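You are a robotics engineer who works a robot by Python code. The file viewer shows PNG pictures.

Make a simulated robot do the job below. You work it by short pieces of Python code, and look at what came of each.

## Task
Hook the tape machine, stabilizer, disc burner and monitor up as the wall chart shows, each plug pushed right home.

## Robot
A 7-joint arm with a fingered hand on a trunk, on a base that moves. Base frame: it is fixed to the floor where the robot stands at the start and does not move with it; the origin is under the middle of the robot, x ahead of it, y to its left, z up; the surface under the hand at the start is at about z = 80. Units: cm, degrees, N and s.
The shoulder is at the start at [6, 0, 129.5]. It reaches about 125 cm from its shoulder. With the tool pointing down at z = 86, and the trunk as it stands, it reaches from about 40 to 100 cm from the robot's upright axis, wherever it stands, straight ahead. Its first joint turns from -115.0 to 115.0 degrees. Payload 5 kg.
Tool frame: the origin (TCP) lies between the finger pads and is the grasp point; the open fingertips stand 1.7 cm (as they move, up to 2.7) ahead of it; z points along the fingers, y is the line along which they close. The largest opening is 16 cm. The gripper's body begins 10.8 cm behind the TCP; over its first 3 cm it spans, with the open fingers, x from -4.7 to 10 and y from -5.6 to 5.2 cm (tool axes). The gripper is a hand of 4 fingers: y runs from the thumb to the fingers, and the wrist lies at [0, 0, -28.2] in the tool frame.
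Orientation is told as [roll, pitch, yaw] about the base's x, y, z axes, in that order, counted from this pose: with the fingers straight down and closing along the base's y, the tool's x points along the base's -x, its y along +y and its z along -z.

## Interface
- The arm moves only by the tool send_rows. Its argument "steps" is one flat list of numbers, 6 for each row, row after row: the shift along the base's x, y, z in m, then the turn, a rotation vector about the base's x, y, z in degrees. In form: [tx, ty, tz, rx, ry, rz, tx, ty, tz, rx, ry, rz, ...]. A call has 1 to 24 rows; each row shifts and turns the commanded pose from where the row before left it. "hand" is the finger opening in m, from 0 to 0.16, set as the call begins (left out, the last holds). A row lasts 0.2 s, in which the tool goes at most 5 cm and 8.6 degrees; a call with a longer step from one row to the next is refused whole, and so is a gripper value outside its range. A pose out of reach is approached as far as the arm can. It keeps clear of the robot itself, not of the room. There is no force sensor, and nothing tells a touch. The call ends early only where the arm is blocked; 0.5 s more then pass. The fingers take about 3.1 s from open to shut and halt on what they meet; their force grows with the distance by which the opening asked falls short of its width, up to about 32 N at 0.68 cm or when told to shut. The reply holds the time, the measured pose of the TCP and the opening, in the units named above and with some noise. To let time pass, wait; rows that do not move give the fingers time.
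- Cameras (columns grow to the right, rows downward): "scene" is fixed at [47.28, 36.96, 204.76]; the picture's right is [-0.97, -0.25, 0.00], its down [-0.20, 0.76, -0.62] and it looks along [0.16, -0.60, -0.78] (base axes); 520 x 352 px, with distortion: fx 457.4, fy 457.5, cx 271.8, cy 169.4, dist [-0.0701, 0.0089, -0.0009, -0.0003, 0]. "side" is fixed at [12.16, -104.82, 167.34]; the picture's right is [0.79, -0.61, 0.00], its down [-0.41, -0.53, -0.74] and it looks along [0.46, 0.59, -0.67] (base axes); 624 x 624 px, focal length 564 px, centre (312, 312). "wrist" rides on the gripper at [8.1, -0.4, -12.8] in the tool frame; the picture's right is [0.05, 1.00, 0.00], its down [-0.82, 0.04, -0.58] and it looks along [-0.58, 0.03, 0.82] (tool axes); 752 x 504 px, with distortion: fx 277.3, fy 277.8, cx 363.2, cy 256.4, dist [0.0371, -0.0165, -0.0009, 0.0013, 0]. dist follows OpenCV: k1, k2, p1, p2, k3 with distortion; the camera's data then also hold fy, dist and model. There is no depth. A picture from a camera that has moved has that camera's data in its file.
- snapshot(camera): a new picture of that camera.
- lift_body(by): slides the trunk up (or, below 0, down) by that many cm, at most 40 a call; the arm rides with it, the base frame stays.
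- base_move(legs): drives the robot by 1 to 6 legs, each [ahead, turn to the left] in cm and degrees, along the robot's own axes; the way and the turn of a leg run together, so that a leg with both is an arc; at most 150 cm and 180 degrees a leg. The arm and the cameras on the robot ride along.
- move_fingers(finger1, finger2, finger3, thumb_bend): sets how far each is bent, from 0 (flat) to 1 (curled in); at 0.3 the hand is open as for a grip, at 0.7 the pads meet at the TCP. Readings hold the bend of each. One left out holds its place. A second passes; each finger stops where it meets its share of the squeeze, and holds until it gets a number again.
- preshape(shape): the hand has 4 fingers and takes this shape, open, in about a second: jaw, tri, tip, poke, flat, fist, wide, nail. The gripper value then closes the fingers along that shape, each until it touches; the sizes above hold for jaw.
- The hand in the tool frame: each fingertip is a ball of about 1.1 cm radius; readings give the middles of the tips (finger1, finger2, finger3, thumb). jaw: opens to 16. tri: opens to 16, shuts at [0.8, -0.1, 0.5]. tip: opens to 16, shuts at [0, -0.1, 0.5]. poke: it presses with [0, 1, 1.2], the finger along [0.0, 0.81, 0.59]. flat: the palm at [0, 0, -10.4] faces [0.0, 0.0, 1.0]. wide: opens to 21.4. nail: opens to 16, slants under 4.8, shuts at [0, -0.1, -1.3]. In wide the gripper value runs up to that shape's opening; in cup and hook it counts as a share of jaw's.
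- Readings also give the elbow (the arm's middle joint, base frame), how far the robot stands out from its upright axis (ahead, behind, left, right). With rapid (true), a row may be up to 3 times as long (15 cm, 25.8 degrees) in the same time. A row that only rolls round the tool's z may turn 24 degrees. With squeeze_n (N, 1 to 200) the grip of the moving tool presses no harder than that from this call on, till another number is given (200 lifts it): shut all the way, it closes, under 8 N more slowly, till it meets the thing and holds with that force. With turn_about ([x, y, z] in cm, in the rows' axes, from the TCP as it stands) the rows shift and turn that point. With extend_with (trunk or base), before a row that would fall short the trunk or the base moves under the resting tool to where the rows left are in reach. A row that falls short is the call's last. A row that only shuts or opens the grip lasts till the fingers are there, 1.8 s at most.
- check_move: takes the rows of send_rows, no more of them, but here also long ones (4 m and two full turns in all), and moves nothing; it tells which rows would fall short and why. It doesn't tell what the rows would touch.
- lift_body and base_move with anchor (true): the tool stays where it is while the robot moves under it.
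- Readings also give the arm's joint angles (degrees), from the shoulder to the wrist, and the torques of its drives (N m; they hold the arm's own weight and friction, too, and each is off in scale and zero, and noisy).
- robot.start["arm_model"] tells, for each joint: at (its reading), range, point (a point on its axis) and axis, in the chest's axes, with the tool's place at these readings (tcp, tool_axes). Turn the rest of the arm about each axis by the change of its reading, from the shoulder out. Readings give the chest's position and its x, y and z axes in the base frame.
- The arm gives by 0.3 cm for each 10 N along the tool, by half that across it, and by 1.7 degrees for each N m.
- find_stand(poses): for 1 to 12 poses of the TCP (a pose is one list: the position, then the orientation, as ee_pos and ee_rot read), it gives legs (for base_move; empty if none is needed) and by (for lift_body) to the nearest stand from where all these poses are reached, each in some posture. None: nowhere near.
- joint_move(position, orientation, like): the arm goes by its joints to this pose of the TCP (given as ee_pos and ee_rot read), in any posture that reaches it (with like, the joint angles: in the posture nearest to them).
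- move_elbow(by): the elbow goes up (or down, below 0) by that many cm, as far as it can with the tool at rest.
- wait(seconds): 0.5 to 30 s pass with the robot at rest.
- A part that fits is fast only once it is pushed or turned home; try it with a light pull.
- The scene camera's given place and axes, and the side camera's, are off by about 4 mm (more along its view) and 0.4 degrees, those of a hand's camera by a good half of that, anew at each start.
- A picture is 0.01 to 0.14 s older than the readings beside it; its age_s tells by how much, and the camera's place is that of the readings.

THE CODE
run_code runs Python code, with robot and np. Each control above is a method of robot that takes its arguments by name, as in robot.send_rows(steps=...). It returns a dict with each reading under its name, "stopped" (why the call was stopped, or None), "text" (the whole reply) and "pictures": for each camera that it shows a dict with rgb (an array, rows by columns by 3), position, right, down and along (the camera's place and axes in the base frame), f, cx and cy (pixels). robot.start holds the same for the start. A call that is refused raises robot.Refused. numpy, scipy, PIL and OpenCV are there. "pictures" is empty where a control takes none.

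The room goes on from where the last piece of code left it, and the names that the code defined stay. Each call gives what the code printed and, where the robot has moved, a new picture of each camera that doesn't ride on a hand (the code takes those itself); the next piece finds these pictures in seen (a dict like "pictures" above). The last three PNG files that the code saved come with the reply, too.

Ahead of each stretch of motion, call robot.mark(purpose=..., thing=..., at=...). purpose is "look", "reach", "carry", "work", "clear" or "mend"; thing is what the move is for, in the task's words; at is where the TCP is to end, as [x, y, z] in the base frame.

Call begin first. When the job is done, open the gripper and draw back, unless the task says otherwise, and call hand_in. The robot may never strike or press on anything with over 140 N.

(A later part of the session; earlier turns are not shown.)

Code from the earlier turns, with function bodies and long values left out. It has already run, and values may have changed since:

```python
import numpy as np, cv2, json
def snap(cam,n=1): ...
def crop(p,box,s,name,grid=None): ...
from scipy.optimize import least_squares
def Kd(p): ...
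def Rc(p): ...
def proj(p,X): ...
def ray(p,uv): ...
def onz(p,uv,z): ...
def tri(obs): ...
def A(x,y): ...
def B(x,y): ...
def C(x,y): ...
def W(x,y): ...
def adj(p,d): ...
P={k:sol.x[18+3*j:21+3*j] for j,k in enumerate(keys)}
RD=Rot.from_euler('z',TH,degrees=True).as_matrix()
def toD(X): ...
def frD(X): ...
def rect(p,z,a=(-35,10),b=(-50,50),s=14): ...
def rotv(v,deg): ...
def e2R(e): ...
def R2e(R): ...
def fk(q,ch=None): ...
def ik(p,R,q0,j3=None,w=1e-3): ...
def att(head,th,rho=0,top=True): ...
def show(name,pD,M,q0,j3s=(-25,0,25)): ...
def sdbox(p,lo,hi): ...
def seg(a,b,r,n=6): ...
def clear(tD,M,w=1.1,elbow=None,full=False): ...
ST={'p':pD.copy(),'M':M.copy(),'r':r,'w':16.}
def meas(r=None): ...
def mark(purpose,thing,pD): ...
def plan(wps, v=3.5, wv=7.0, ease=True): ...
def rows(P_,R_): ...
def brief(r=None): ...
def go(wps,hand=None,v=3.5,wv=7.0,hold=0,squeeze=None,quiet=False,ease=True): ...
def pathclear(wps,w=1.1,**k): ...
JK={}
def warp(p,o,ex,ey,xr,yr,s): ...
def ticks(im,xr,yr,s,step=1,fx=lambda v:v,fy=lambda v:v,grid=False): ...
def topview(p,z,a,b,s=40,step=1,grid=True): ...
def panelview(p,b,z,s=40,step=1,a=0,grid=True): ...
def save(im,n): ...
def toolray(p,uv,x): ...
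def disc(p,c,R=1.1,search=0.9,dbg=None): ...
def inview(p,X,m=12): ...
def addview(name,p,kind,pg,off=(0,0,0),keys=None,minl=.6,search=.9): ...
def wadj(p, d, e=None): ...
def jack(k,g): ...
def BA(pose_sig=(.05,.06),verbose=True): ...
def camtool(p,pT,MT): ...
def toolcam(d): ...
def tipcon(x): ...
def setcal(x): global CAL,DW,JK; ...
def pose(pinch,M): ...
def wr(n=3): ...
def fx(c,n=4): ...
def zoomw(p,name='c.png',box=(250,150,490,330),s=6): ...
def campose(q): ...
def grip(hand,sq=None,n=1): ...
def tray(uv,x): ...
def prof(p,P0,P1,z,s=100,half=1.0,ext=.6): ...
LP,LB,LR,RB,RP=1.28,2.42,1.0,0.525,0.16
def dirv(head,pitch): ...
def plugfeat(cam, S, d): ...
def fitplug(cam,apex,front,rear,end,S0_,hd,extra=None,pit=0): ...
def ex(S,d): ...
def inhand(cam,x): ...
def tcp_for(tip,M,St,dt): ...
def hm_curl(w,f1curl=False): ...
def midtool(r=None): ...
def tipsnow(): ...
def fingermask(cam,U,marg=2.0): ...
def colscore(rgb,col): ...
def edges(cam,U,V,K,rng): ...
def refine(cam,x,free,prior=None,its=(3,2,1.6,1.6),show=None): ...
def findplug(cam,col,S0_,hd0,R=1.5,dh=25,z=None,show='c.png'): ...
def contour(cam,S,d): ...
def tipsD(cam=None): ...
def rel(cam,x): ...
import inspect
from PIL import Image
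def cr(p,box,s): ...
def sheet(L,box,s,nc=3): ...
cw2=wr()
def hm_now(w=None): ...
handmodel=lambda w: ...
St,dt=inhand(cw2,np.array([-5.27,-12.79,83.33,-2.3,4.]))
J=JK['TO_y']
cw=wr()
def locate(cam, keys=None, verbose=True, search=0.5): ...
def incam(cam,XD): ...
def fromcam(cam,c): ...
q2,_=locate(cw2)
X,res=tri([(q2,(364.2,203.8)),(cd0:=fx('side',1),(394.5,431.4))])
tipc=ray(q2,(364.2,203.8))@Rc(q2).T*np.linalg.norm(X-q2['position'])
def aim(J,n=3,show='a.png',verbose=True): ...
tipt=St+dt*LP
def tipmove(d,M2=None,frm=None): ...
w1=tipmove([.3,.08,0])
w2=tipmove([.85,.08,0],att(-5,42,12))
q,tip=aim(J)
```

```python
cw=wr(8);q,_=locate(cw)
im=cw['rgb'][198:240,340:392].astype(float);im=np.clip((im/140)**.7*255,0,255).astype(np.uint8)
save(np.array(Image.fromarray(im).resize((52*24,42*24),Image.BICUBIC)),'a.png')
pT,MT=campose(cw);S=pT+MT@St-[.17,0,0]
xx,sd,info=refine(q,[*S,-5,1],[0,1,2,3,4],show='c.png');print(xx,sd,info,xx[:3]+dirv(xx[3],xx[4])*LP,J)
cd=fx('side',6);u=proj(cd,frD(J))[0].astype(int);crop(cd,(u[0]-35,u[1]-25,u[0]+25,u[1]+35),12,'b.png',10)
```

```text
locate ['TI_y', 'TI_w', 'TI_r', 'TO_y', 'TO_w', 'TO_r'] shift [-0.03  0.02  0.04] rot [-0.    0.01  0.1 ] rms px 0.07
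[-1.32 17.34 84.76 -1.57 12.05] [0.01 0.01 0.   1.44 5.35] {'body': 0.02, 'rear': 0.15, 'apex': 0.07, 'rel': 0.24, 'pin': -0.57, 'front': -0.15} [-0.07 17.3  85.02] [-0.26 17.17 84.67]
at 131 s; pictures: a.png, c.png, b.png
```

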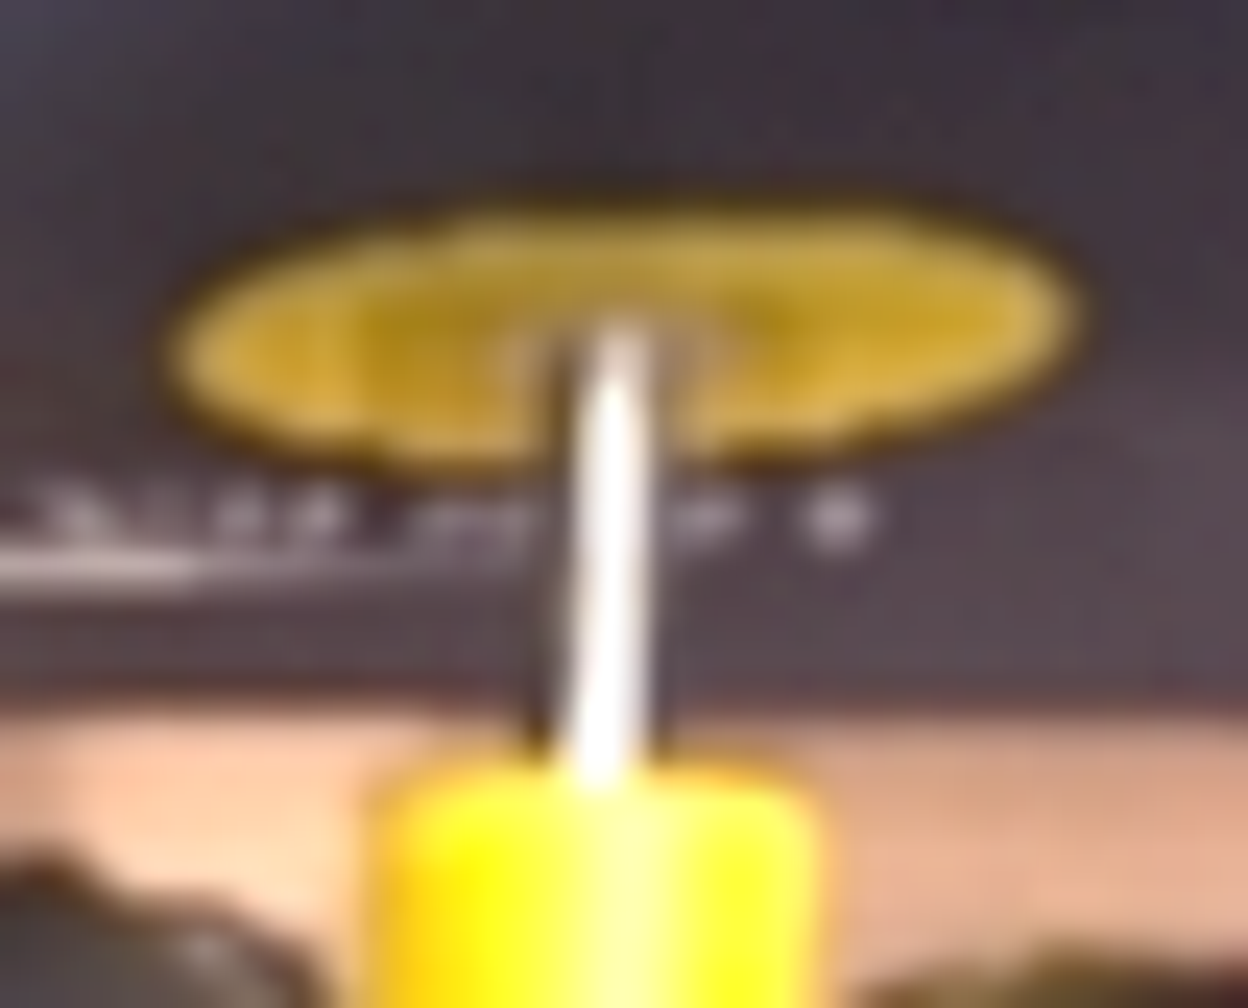

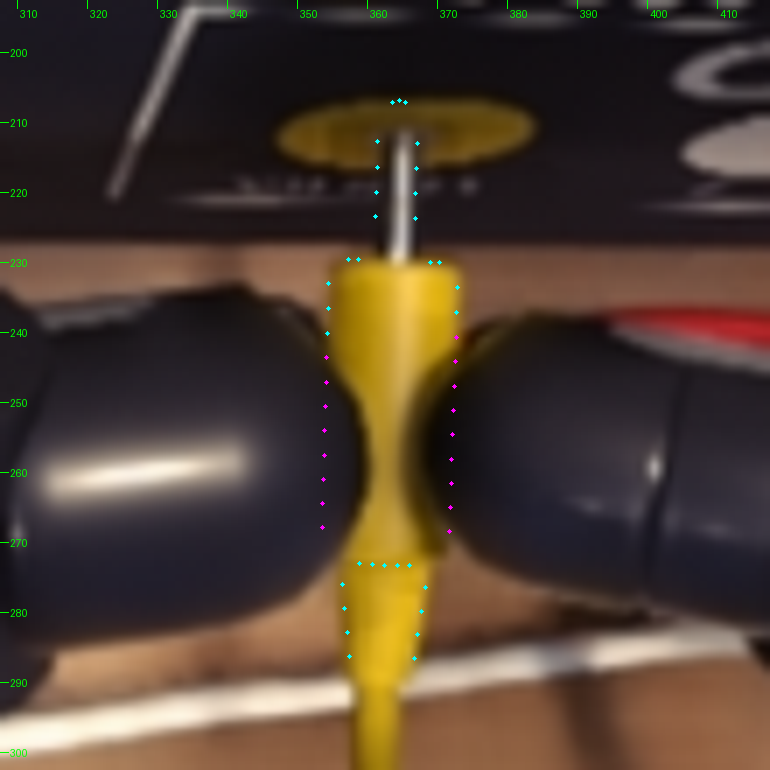

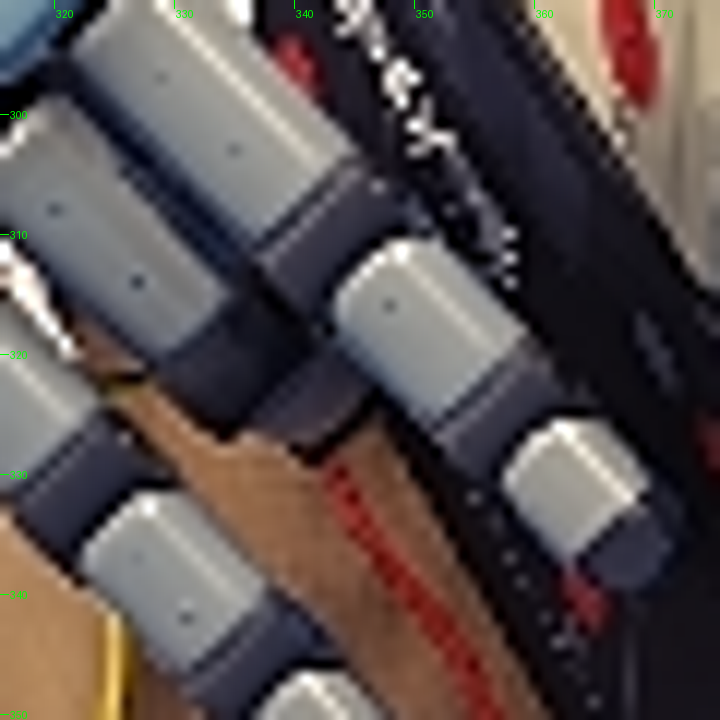

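```python
tipt=St+dt*(LP-.5)
go([tipmove([.45,-.03,0],att(-6.5,42,12))],v=.15,wv=1,ease=False)
q,tip=aim(J,6)
```

```text
t 131.9 tcp [-1.69 17.24 84.97] err [ 0.1   0.15 -0.02] rot err [ 0.2  -0.    0.08] w 12.58 stop None
  q [26.9, 61.1, 0.6, 108.3, 15.0, -33.1, 68.0] tq [-1.02, -47.82, 1.7, -6.73, 0.0, -1.57, -0.07] 
  tips [[3.04, 12.08, -1.17], [-0.01, 1.08, -1.06], [-2.97, 11.99, -1.03], [0.08, -1.68, -1.4]] bend [0.03, 0.74, 0.05, 0.86]
locate ['TI_y', 'TI_w', 'TI_r', 'TO_y', 'TO_w', 'TO_r'] shift [-0.12 -0.04 -0.03] rot [0.02 0.05 0.02] rms px 0.12
tip [ 0.81 17.11 84.65] to hole [-1.07  0.06  0.03]
at 132 s; pictures: scene, side, a.png
```

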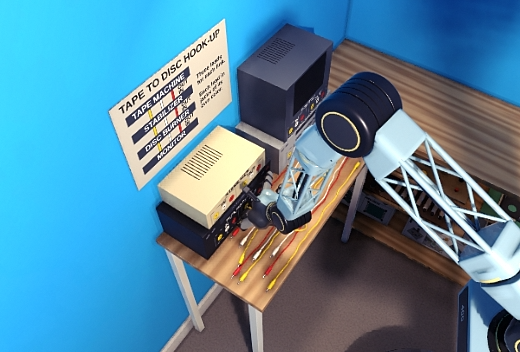

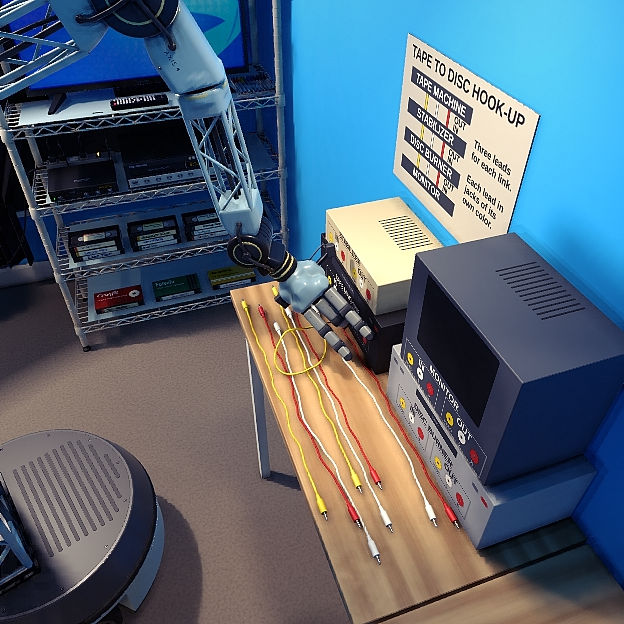

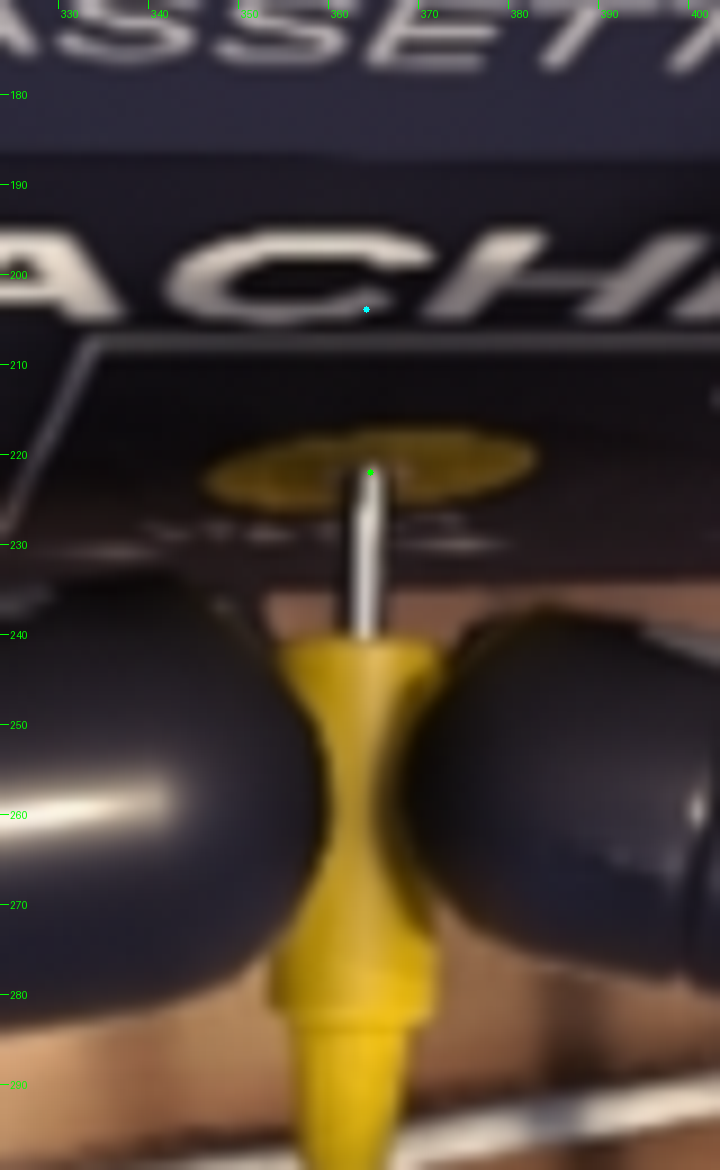

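```python
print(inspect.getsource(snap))
def torq(n=12):
    T=[];F=[];P=[]
    for i in range(n):
        r=robot.snapshot(camera='wrist');T.append(r['joint torques']);F.append(r['fingertips']);P.append(r['ee_pos'])
    return np.array(T),np.array(F),np.array(P)
T,F,P=torq();print(T.mean(0),T.std(0),F.mean(0),F.std(0),P.std(0))
print(robot.check_move(steps=[0]*6)['text'])
```

```text
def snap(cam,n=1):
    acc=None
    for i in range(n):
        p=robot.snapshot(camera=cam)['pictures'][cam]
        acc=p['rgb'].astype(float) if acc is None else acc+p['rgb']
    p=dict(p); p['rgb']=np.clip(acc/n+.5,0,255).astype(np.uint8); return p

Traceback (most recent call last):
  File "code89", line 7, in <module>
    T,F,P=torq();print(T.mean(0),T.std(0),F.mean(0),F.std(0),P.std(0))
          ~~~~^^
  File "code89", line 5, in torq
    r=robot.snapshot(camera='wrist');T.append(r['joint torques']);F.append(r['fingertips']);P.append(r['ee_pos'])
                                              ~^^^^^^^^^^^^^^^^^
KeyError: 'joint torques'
at 132 s; pictures: none, as the robot has not moved
```

```python
cwa=wr(6)
go([(ST['p']+[-.02,-.28,0],ST['M'])],v=.15,ease=False)
cwb=wr(6);q,_=locate(cwb);print(J-fromcam(q,tipc))
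def enh(p,box=(335,205,395,300),s=12,top=200):
    im=p['rgb'][box[1]:box[3],box[0]:box[2]].astype(float);im=np.clip((im/top)**.7*255,0,255).astype(np.uint8)
    return np.array(Image.fromarray(im).resize(((box[2]-box[0])*s,(box[3]-box[1])*s),Image.BICUBIC))
save(np.hstack([enh(cwa),enh(cwb)]),'a.png')
cs=fx('scene',8);u2=proj(cs,frD(J))[0].astype(int);crop(cs,(u2[0]-15,u2[1]-22,u2[0]+35,u2[1]+22),16,'c.png',10)
```

```text
t 132.7 tcp [-1.64 17.08 84.74] err [ 0.16  0.27 -0.25] rot err [ 0.2  -0.    0.18] w 12.58 stop None
  q [27.0, 61.1, 0.6, 108.3, 14.8, -33.1, 68.0] tq [1.1, -48.05, 0.49, -6.05, 0.14, -1.58, -0.11] 
  tips [[3.04, 12.08, -1.17], [-0.01, 1.08, -1.06], [-2.97, 11.99, -1.03], [0.08, -1.68, -1.4]] bend [0.03, 0.74, 0.05, 0.86]
locate ['TI_y', 'TI_w', 'TI_r', 'TO_y', 'TO_w', 'TO_r'] shift [-0.04  0.2   0.05] rot [0.03 0.01 0.09] rms px 0.09
[-1.03  0.14  0.03]
at 133 s; pictures: scene, side, a.png, c.png
```

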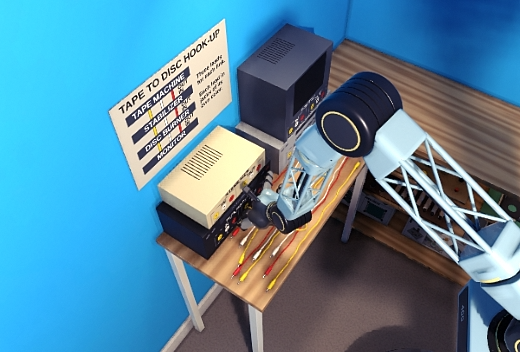

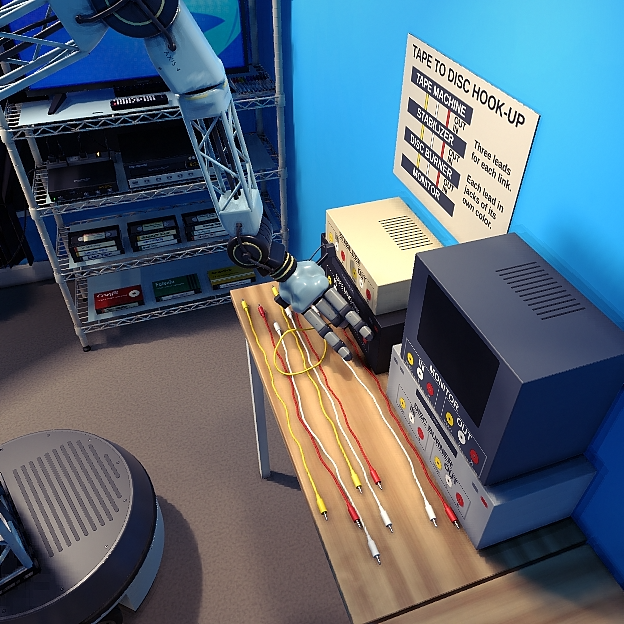

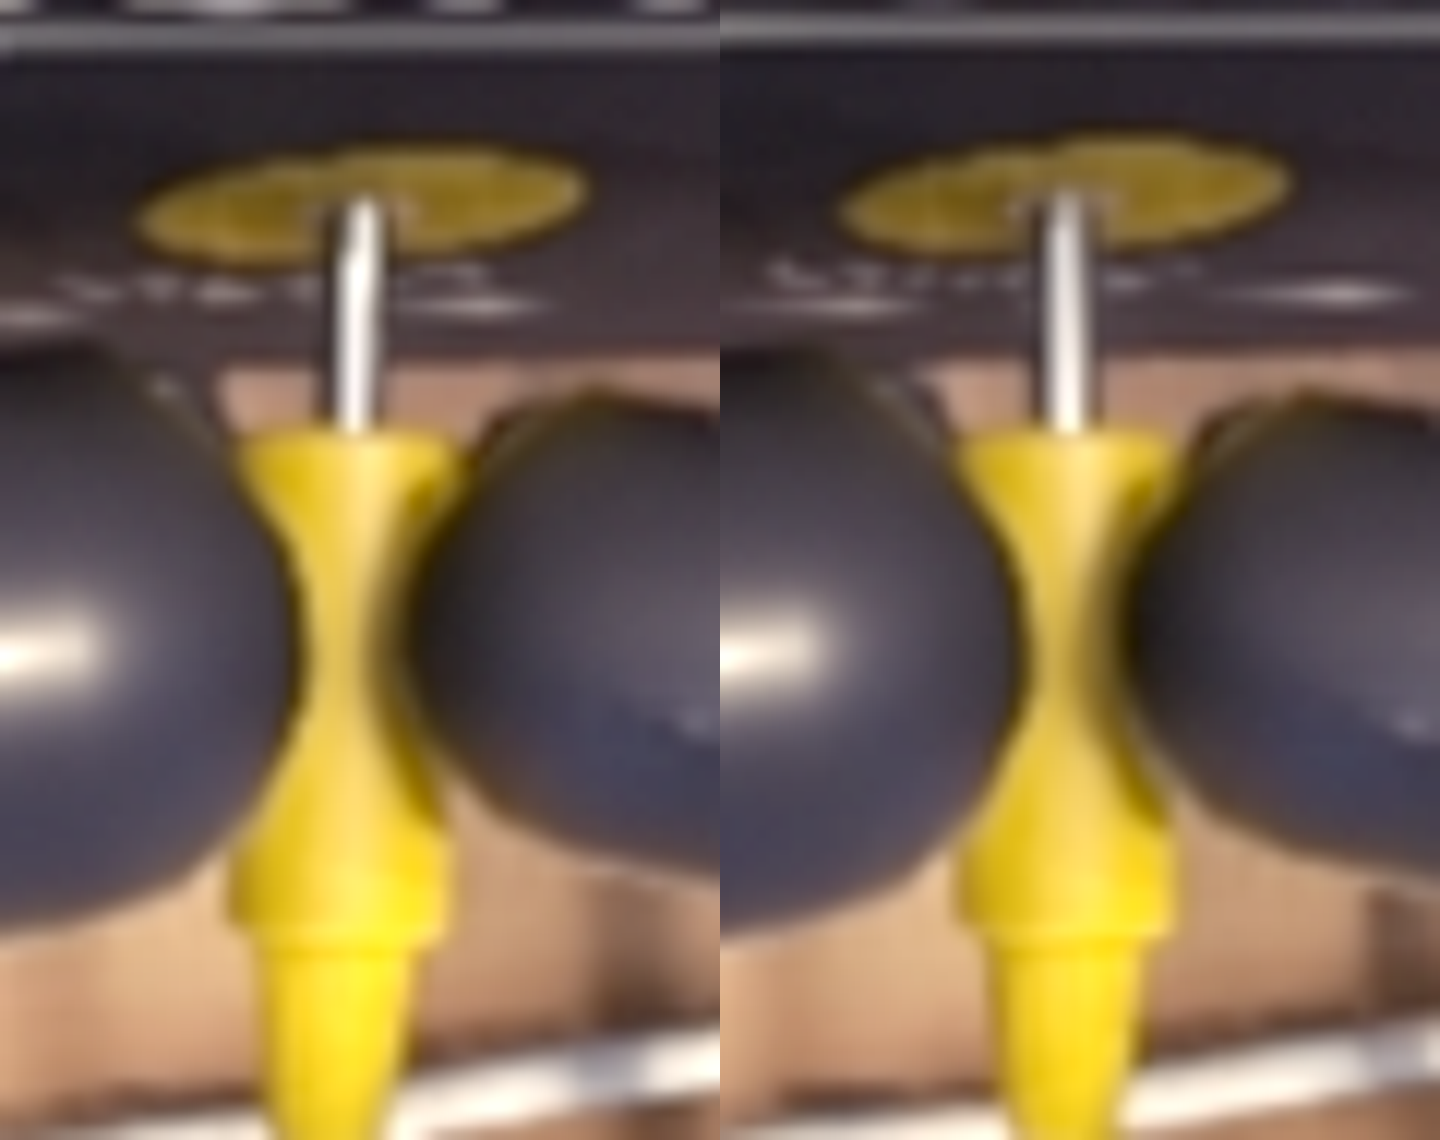

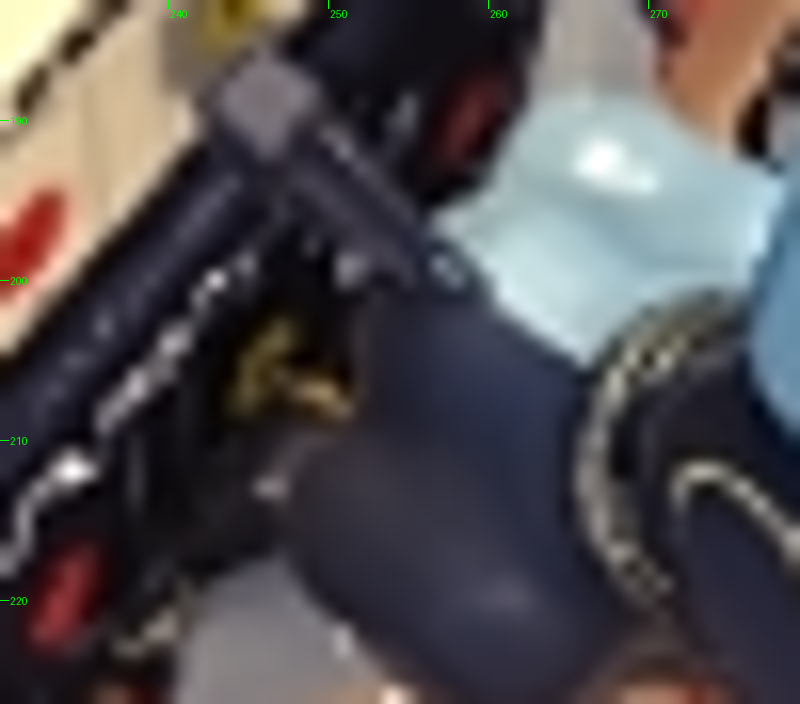

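```python
go([(ST['p']+[0,-.06,0],ST['M'])],squeeze=21,quiet=True)
ST['r']=robot.move_fingers(finger2=0.79);brief()
cwa=wr(6)
save(np.hstack([enh(cwb),enh(cwa)]),'a.png')
```

```text
t 133.9 tcp [-1.75 17.   84.85] err [ 0.05  0.25 -0.14] rot err [0.12 0.09 0.01] w 12.59 stop None
  q [27.1, 61.0, 0.6, 108.4, 14.8, -33.2, 68.0] tq [-0.59, -47.72, 1.64, -7.37, -0.04, -1.69, -0.13] 
  tips [[3.04, 12.08, -1.17], [-0.03, 0.94, -0.9], [-2.97, 11.56, -0.7], [0.08, -1.68, -1.4]] bend [0.03, 0.74, 0.08, 0.59]
at 134 s; pictures: scene, side, a.png
```

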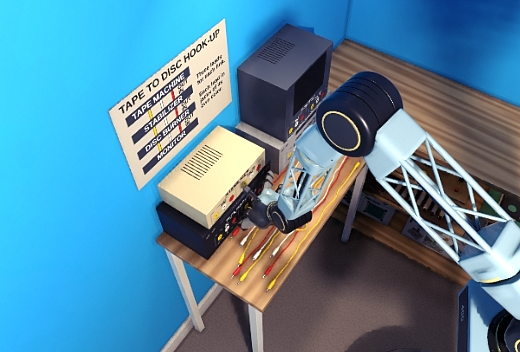

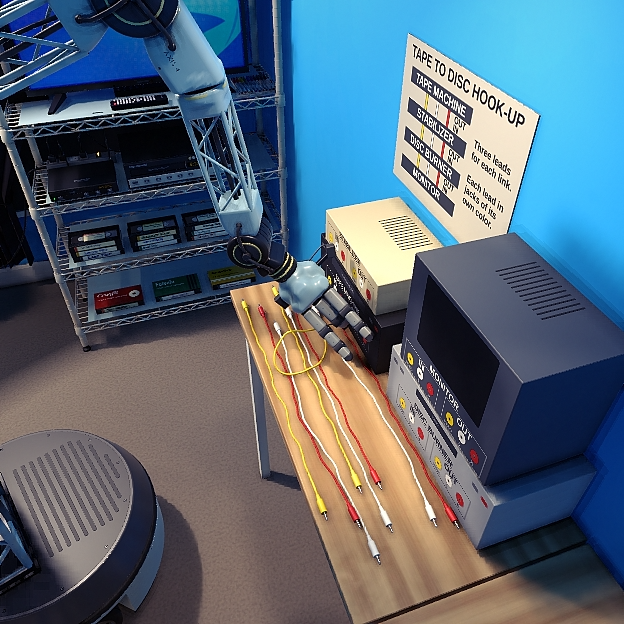

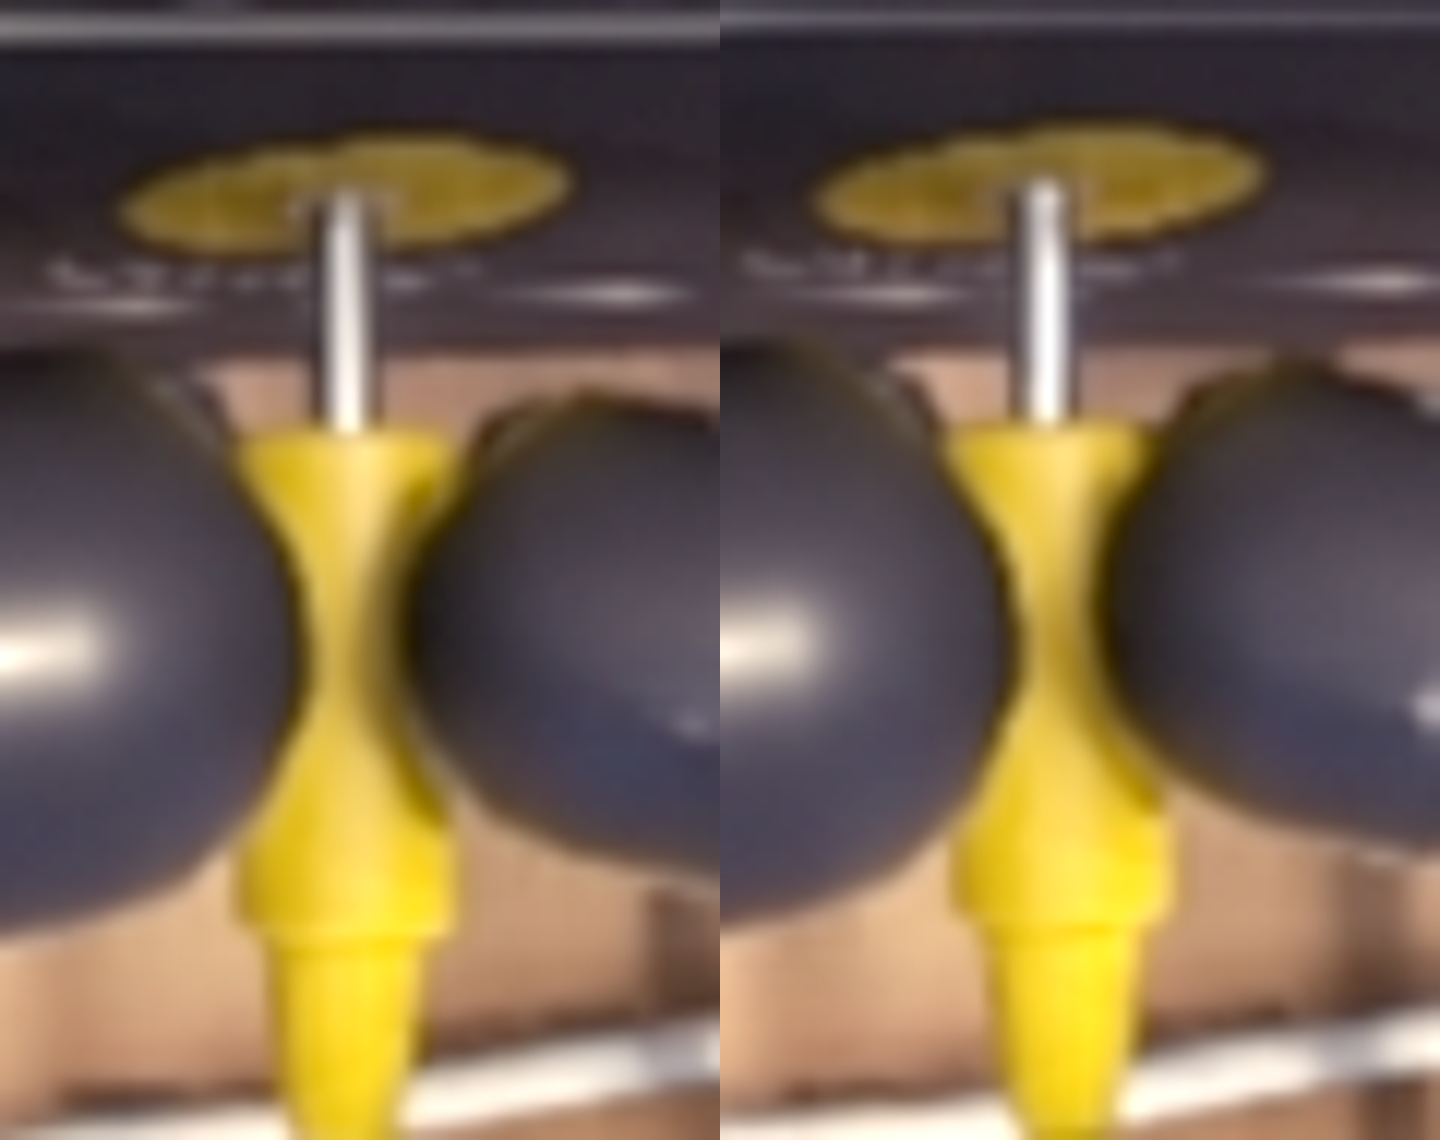

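```python
tipt=St-dt*1.0
go([tipmove([.36,0,0],att(-8,42,12))],v=.15,wv=1,ease=False)
cwb=wr(6);q,_=locate(cwb);print(J-fromcam(q,tipc))
save(np.hstack([enh(cwa),enh(cwb)]),'a.png')
```

```text
t 135.0 tcp [-1.34 17.05 84.85] err [ 0.11  0.29 -0.14] rot err [ 0.35 -0.   -0.19] w 12.57 stop None
  q [26.0, 61.1, -0.1, 107.7, 17.5, -32.6, 68.0] tq [-0.9, -47.93, 0.48, -8.17, 0.2, -1.76, -0.2] 
  tips [[3.04, 12.08, -1.17], [-0.03, 0.94, -0.9], [-2.97, 11.56, -0.7], [0.08, -1.68, -1.4]] bend [0.03, 0.74, 0.08, 0.59]
locate ['TI_y', 'TI_w', 'TI_r', 'TO_y', 'TO_w', 'TO_r', 'SO_y'] shift [0.04 0.07 0.09] rot [-0.    0.12  0.03] rms px 0.11
[-1.29  0.39 -0.01]
at 135 s; pictures: scene, side, a.png
```

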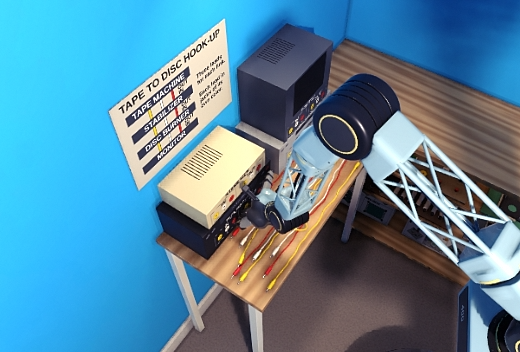

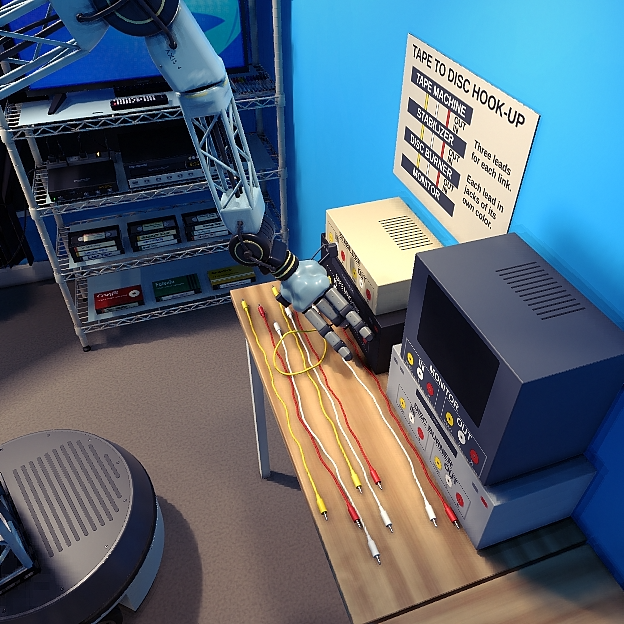

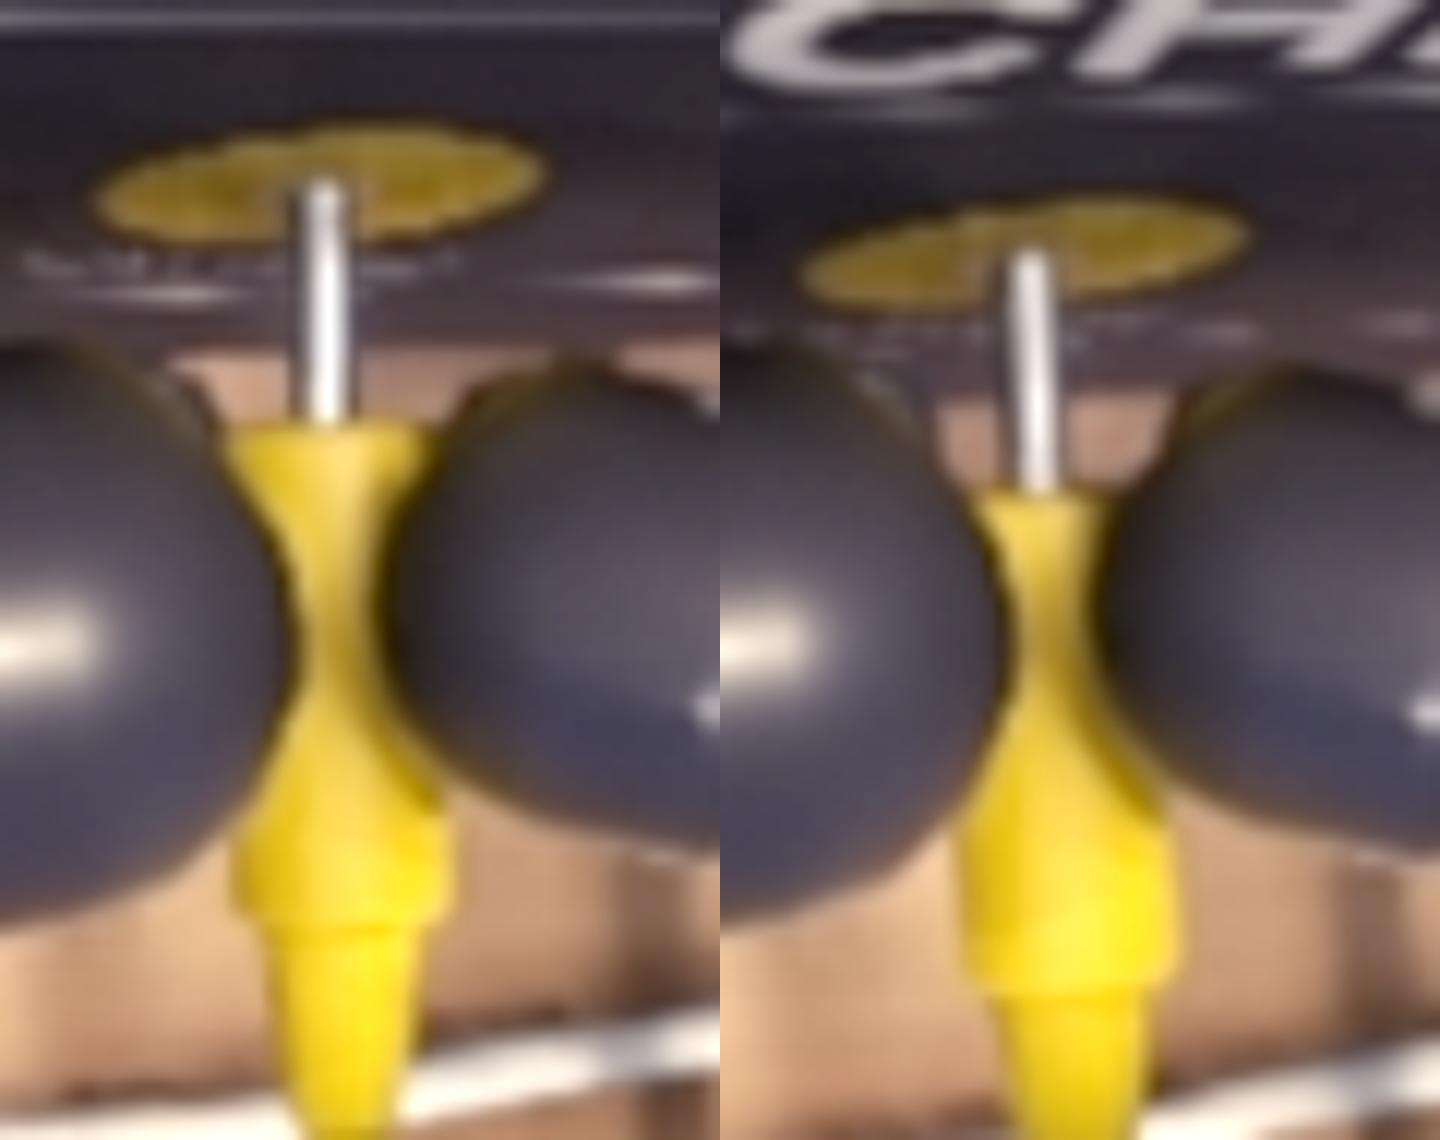

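```python
tipt=np.array([0,-.37,-1.15])
ST['r']=robot.send_rows(steps=[0.]*6,squeeze_n=45)
ST['r']=robot.move_fingers(finger2=0.80);brief()
cwc=wr(6)
go([tipmove([.12,0,.17],att(-7.5,46,12))],v=.15,wv=1.5,ease=False)
cwd=wr(6);q,_=locate(cwd);print(J-fromcam(q,tipc))
save(np.hstack([enh(c,s=9) for c in (cwb,cwc,cwd)]),'a.png')
```

```text
t 137.0 tcp [-1.49 16.76 85.  ] err [-0.04  0.01  0.01] rot err [ 0.35 -0.   -0.19] w 12.94 stop None
  q [26.0, 61.1, -0.1, 107.8, 17.5, -32.6, 68.0] tq [-1.63, -47.4, 2.21, -8.25, -0.28, -1.58, -0.08] 
  tips [[2.94, 12.4, -1.39], [-0.02, 0.71, -0.68], [-3.07, 12.53, -1.54], [-0.01, -1.67, -1.33]] bend [0.01, 0.74, 0.0, 0.59]
t 138.0 tcp [-1.42 16.84 85.32] err [-0.16  0.07  0.1 ] rot err [ 0.02 -0.08 -0.23] w 12.93 stop None
  q [27.4, 61.9, 1.1, 109.1, 14.1, -38.6, 69.2] tq [-1.02, -48.3, 1.32, -7.57, -0.16, -1.87, -0.02] 
  tips [[2.94, 12.4, -1.39], [0.01, 0.71, -0.57], [-3.07, 12.53, -1.54], [-0.03, -1.78, -1.46]] bend [0.01, 0.74, 0.0, 0.59]
locate ['TI_y', 'TI_w', 'TI_r', 'TO_y', 'TO_w', 'TO_r', 'SO_y'] shift [-0.05  0.06 -0.01] rot [0.01 0.18 0.19] rms px 0.09
[-1.38  0.46 -0.57]
at 138 s; pictures: scene, side, a.png
```

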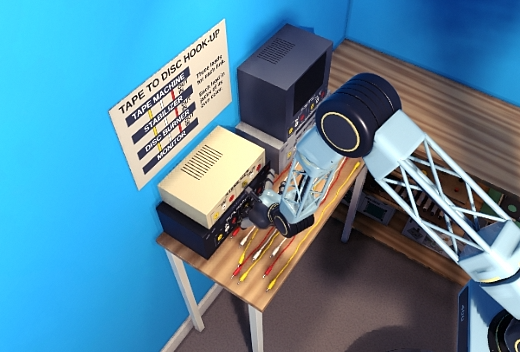

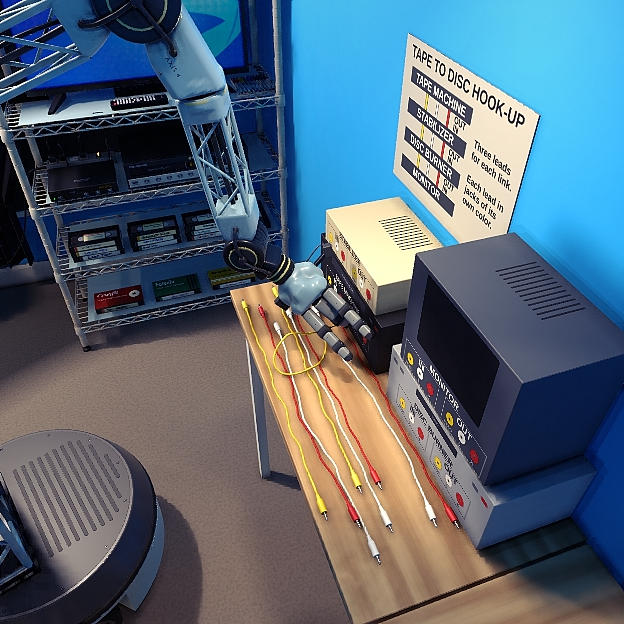

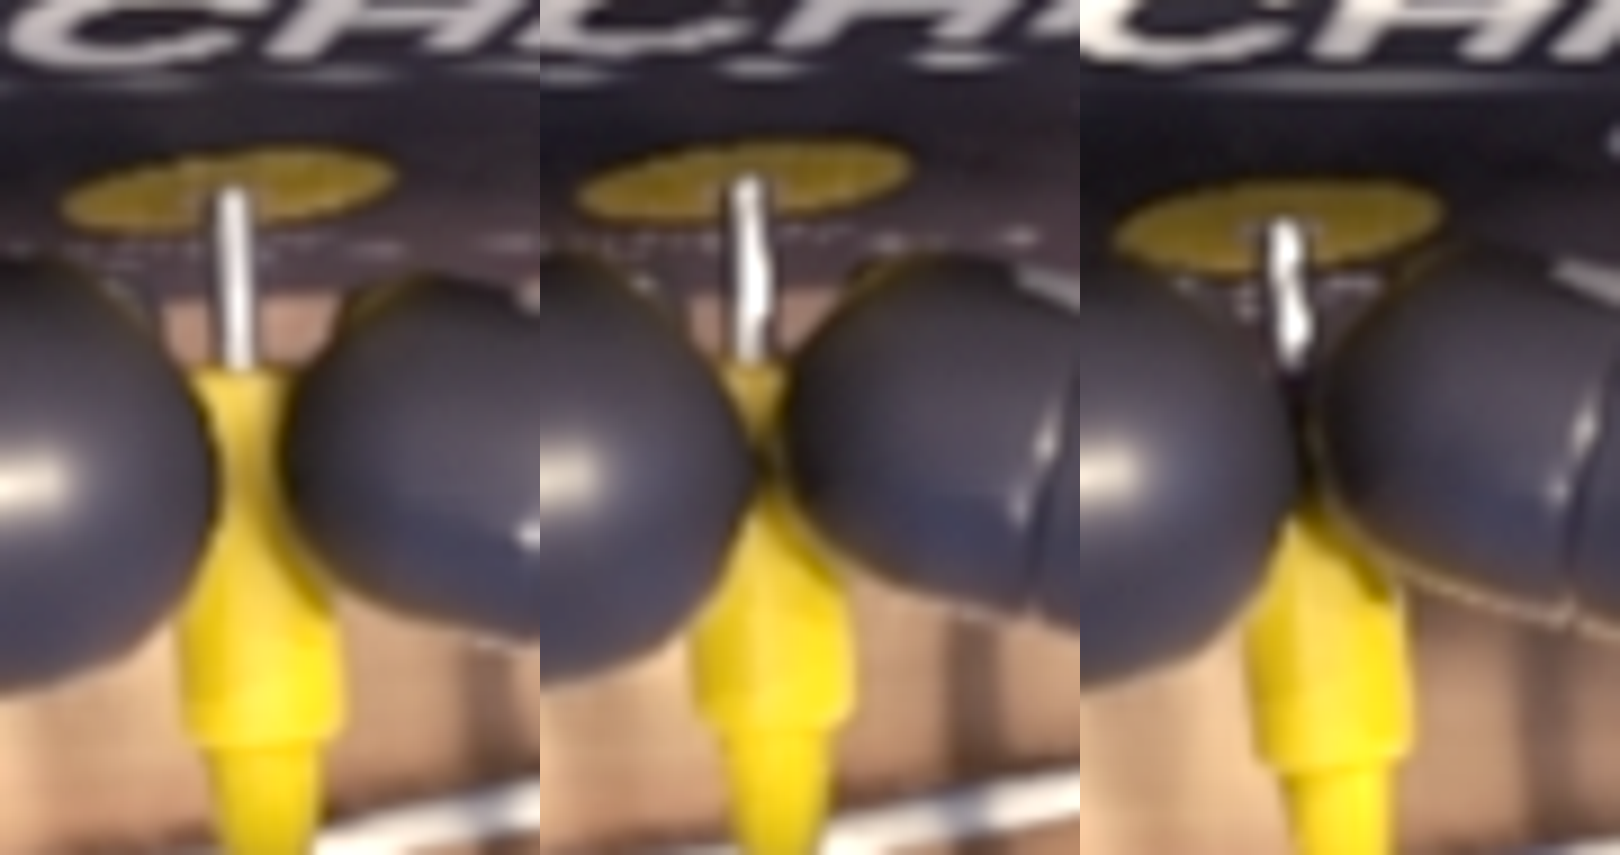

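```python
mark('mend','yellow plug at tape machine OUT, new grip',ST['p'])
grip(1.1,8)
cwe=wr(6);q,_=locate(cwe);print(J-fromcam(q,tipc))
crop(cwe,(240,150,500,380),5,'a.png',20)
```

```text
t 139.8 tcp [-1.16 16.86 85.08] err [ 0.11  0.1  -0.14] rot err [-0.05 -0.19 -0.2 ] w 1.31 stop None
  q [27.4, 62.0, 1.1, 108.9, 14.1, -38.8, 69.2] tq [-0.66, -46.91, 1.04, -6.04, 0.06, -1.6, -0.12] 
  tips [[2.96, 12.35, -1.47], [0.02, 1.69, -1.16], [-2.99, 12.45, -1.48], [0.04, -1.92, -1.33]] bend [0.02, 0.72, 0.01, 0.58]
locate ['TI_y', 'TI_w', 'TI_r', 'TO_y', 'TO_w', 'TO_r'] shift [-0.1   0.07  0.  ] rot [-0.03  0.04  0.02] rms px 0.10
[-1.48  0.42 -0.44]
at 140 s; pictures: scene, side, a.png
```

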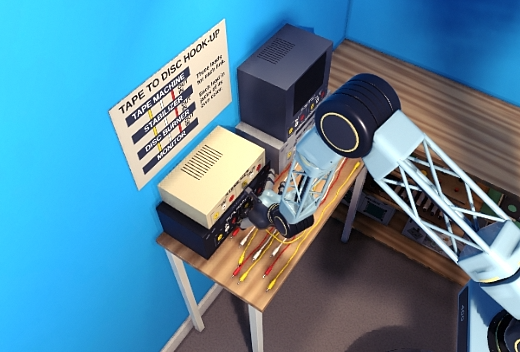

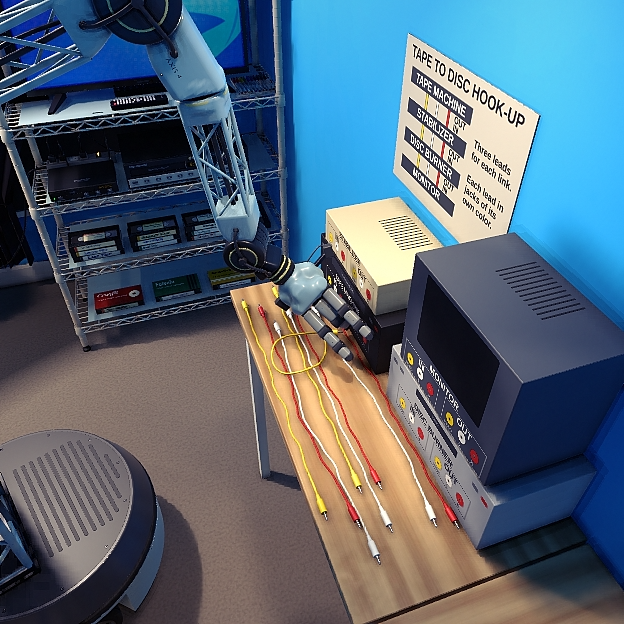

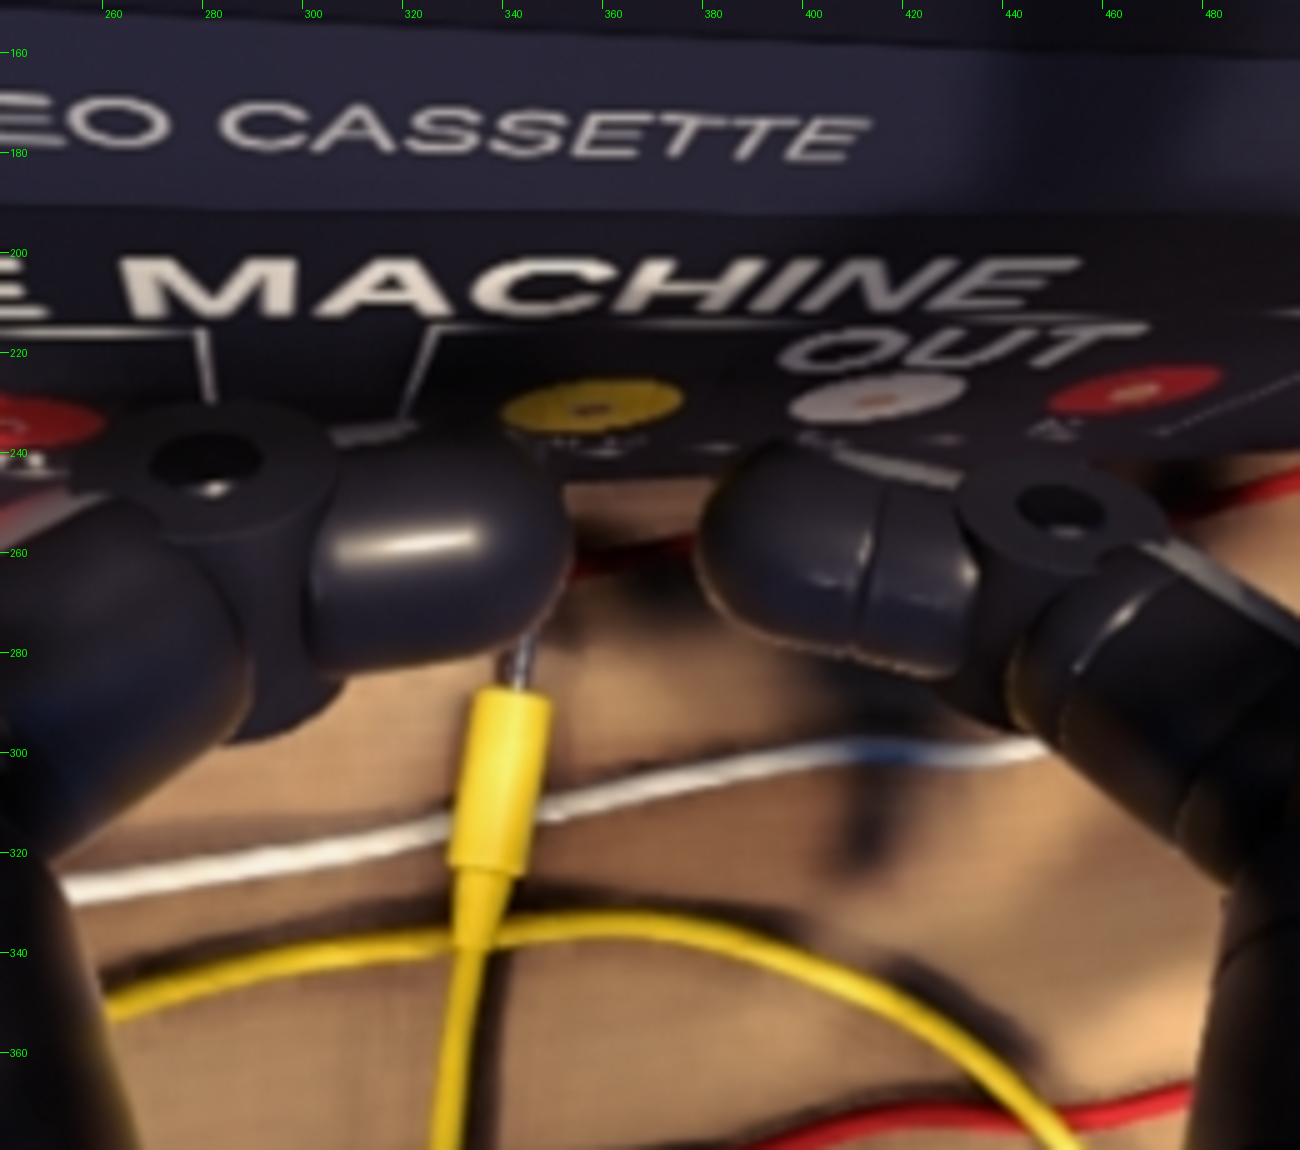

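```python
M=att(-12,46,9)
mark('mend','yellow lead, plug for tape machine OUT',[-4.5,17.6,84])
go([pose([-5.0,17.8,85.3],M)],hand=1.6,v=1.2,wv=3,squeeze=200)
cw=wr(4);q,_=locate(cw);q['rd']=cw['rd'];q['raw']=cw['raw']
crop(cw,(260,160,480,360),6,'a.png',20)
x=findplug(q,'y',(-2.9,17.3),-12,R=1.5,z=80.95,show='b.png')
xx,sd,info=refine(q,x,[0,1,2,3,4],show='c.png');print(xx,sd,info)
```

```text
t 141.2 tcp [-4.11 17.55 84.42] err [ 0.06  0.22 -0.03] rot err [-0.18 -0.02 -0.07] w 1.46 stop None
  q [28.0, 62.0, 2.7, 112.3, 16.7, -41.9, 72.1] tq [-0.43, -45.93, 1.22, -4.96, 0.14, -1.52, -0.08] 
  tips [[2.96, 12.35, -1.47], [0.0, 1.83, -1.15], [-2.99, 12.45, -1.48], [0.0, -2.11, -1.38]] bend [0.02, 0.71, 0.01, 0.57]
locate ['TI_y', 'TI_w', 'TI_r', 'TO_y', 'TO_w', 'TO_r'] shift [0.   0.03 0.09] rot [ 0.02 -0.02  0.23] rms px 0.05
plug y [-4.45 18.05 80.95 -8.74  0.  ] score 0.59 {'body': -0.26, 'rear': -1.43, 'apex': -0.05, 'rel': 0.58, 'pin': -0.36, 'front': 0.9}
[-4.35 17.97 80.47 -2.97 21.29] [0.07 0.09 0.47 1.89 9.48] {'body': -0.15, 'rear': 0.06, 'apex': 0.03, 'rel': -0.21, 'pin': -0.25, 'front': -0.07}
at 141 s; pictures: scene, side, a.png, b.png, c.png
```

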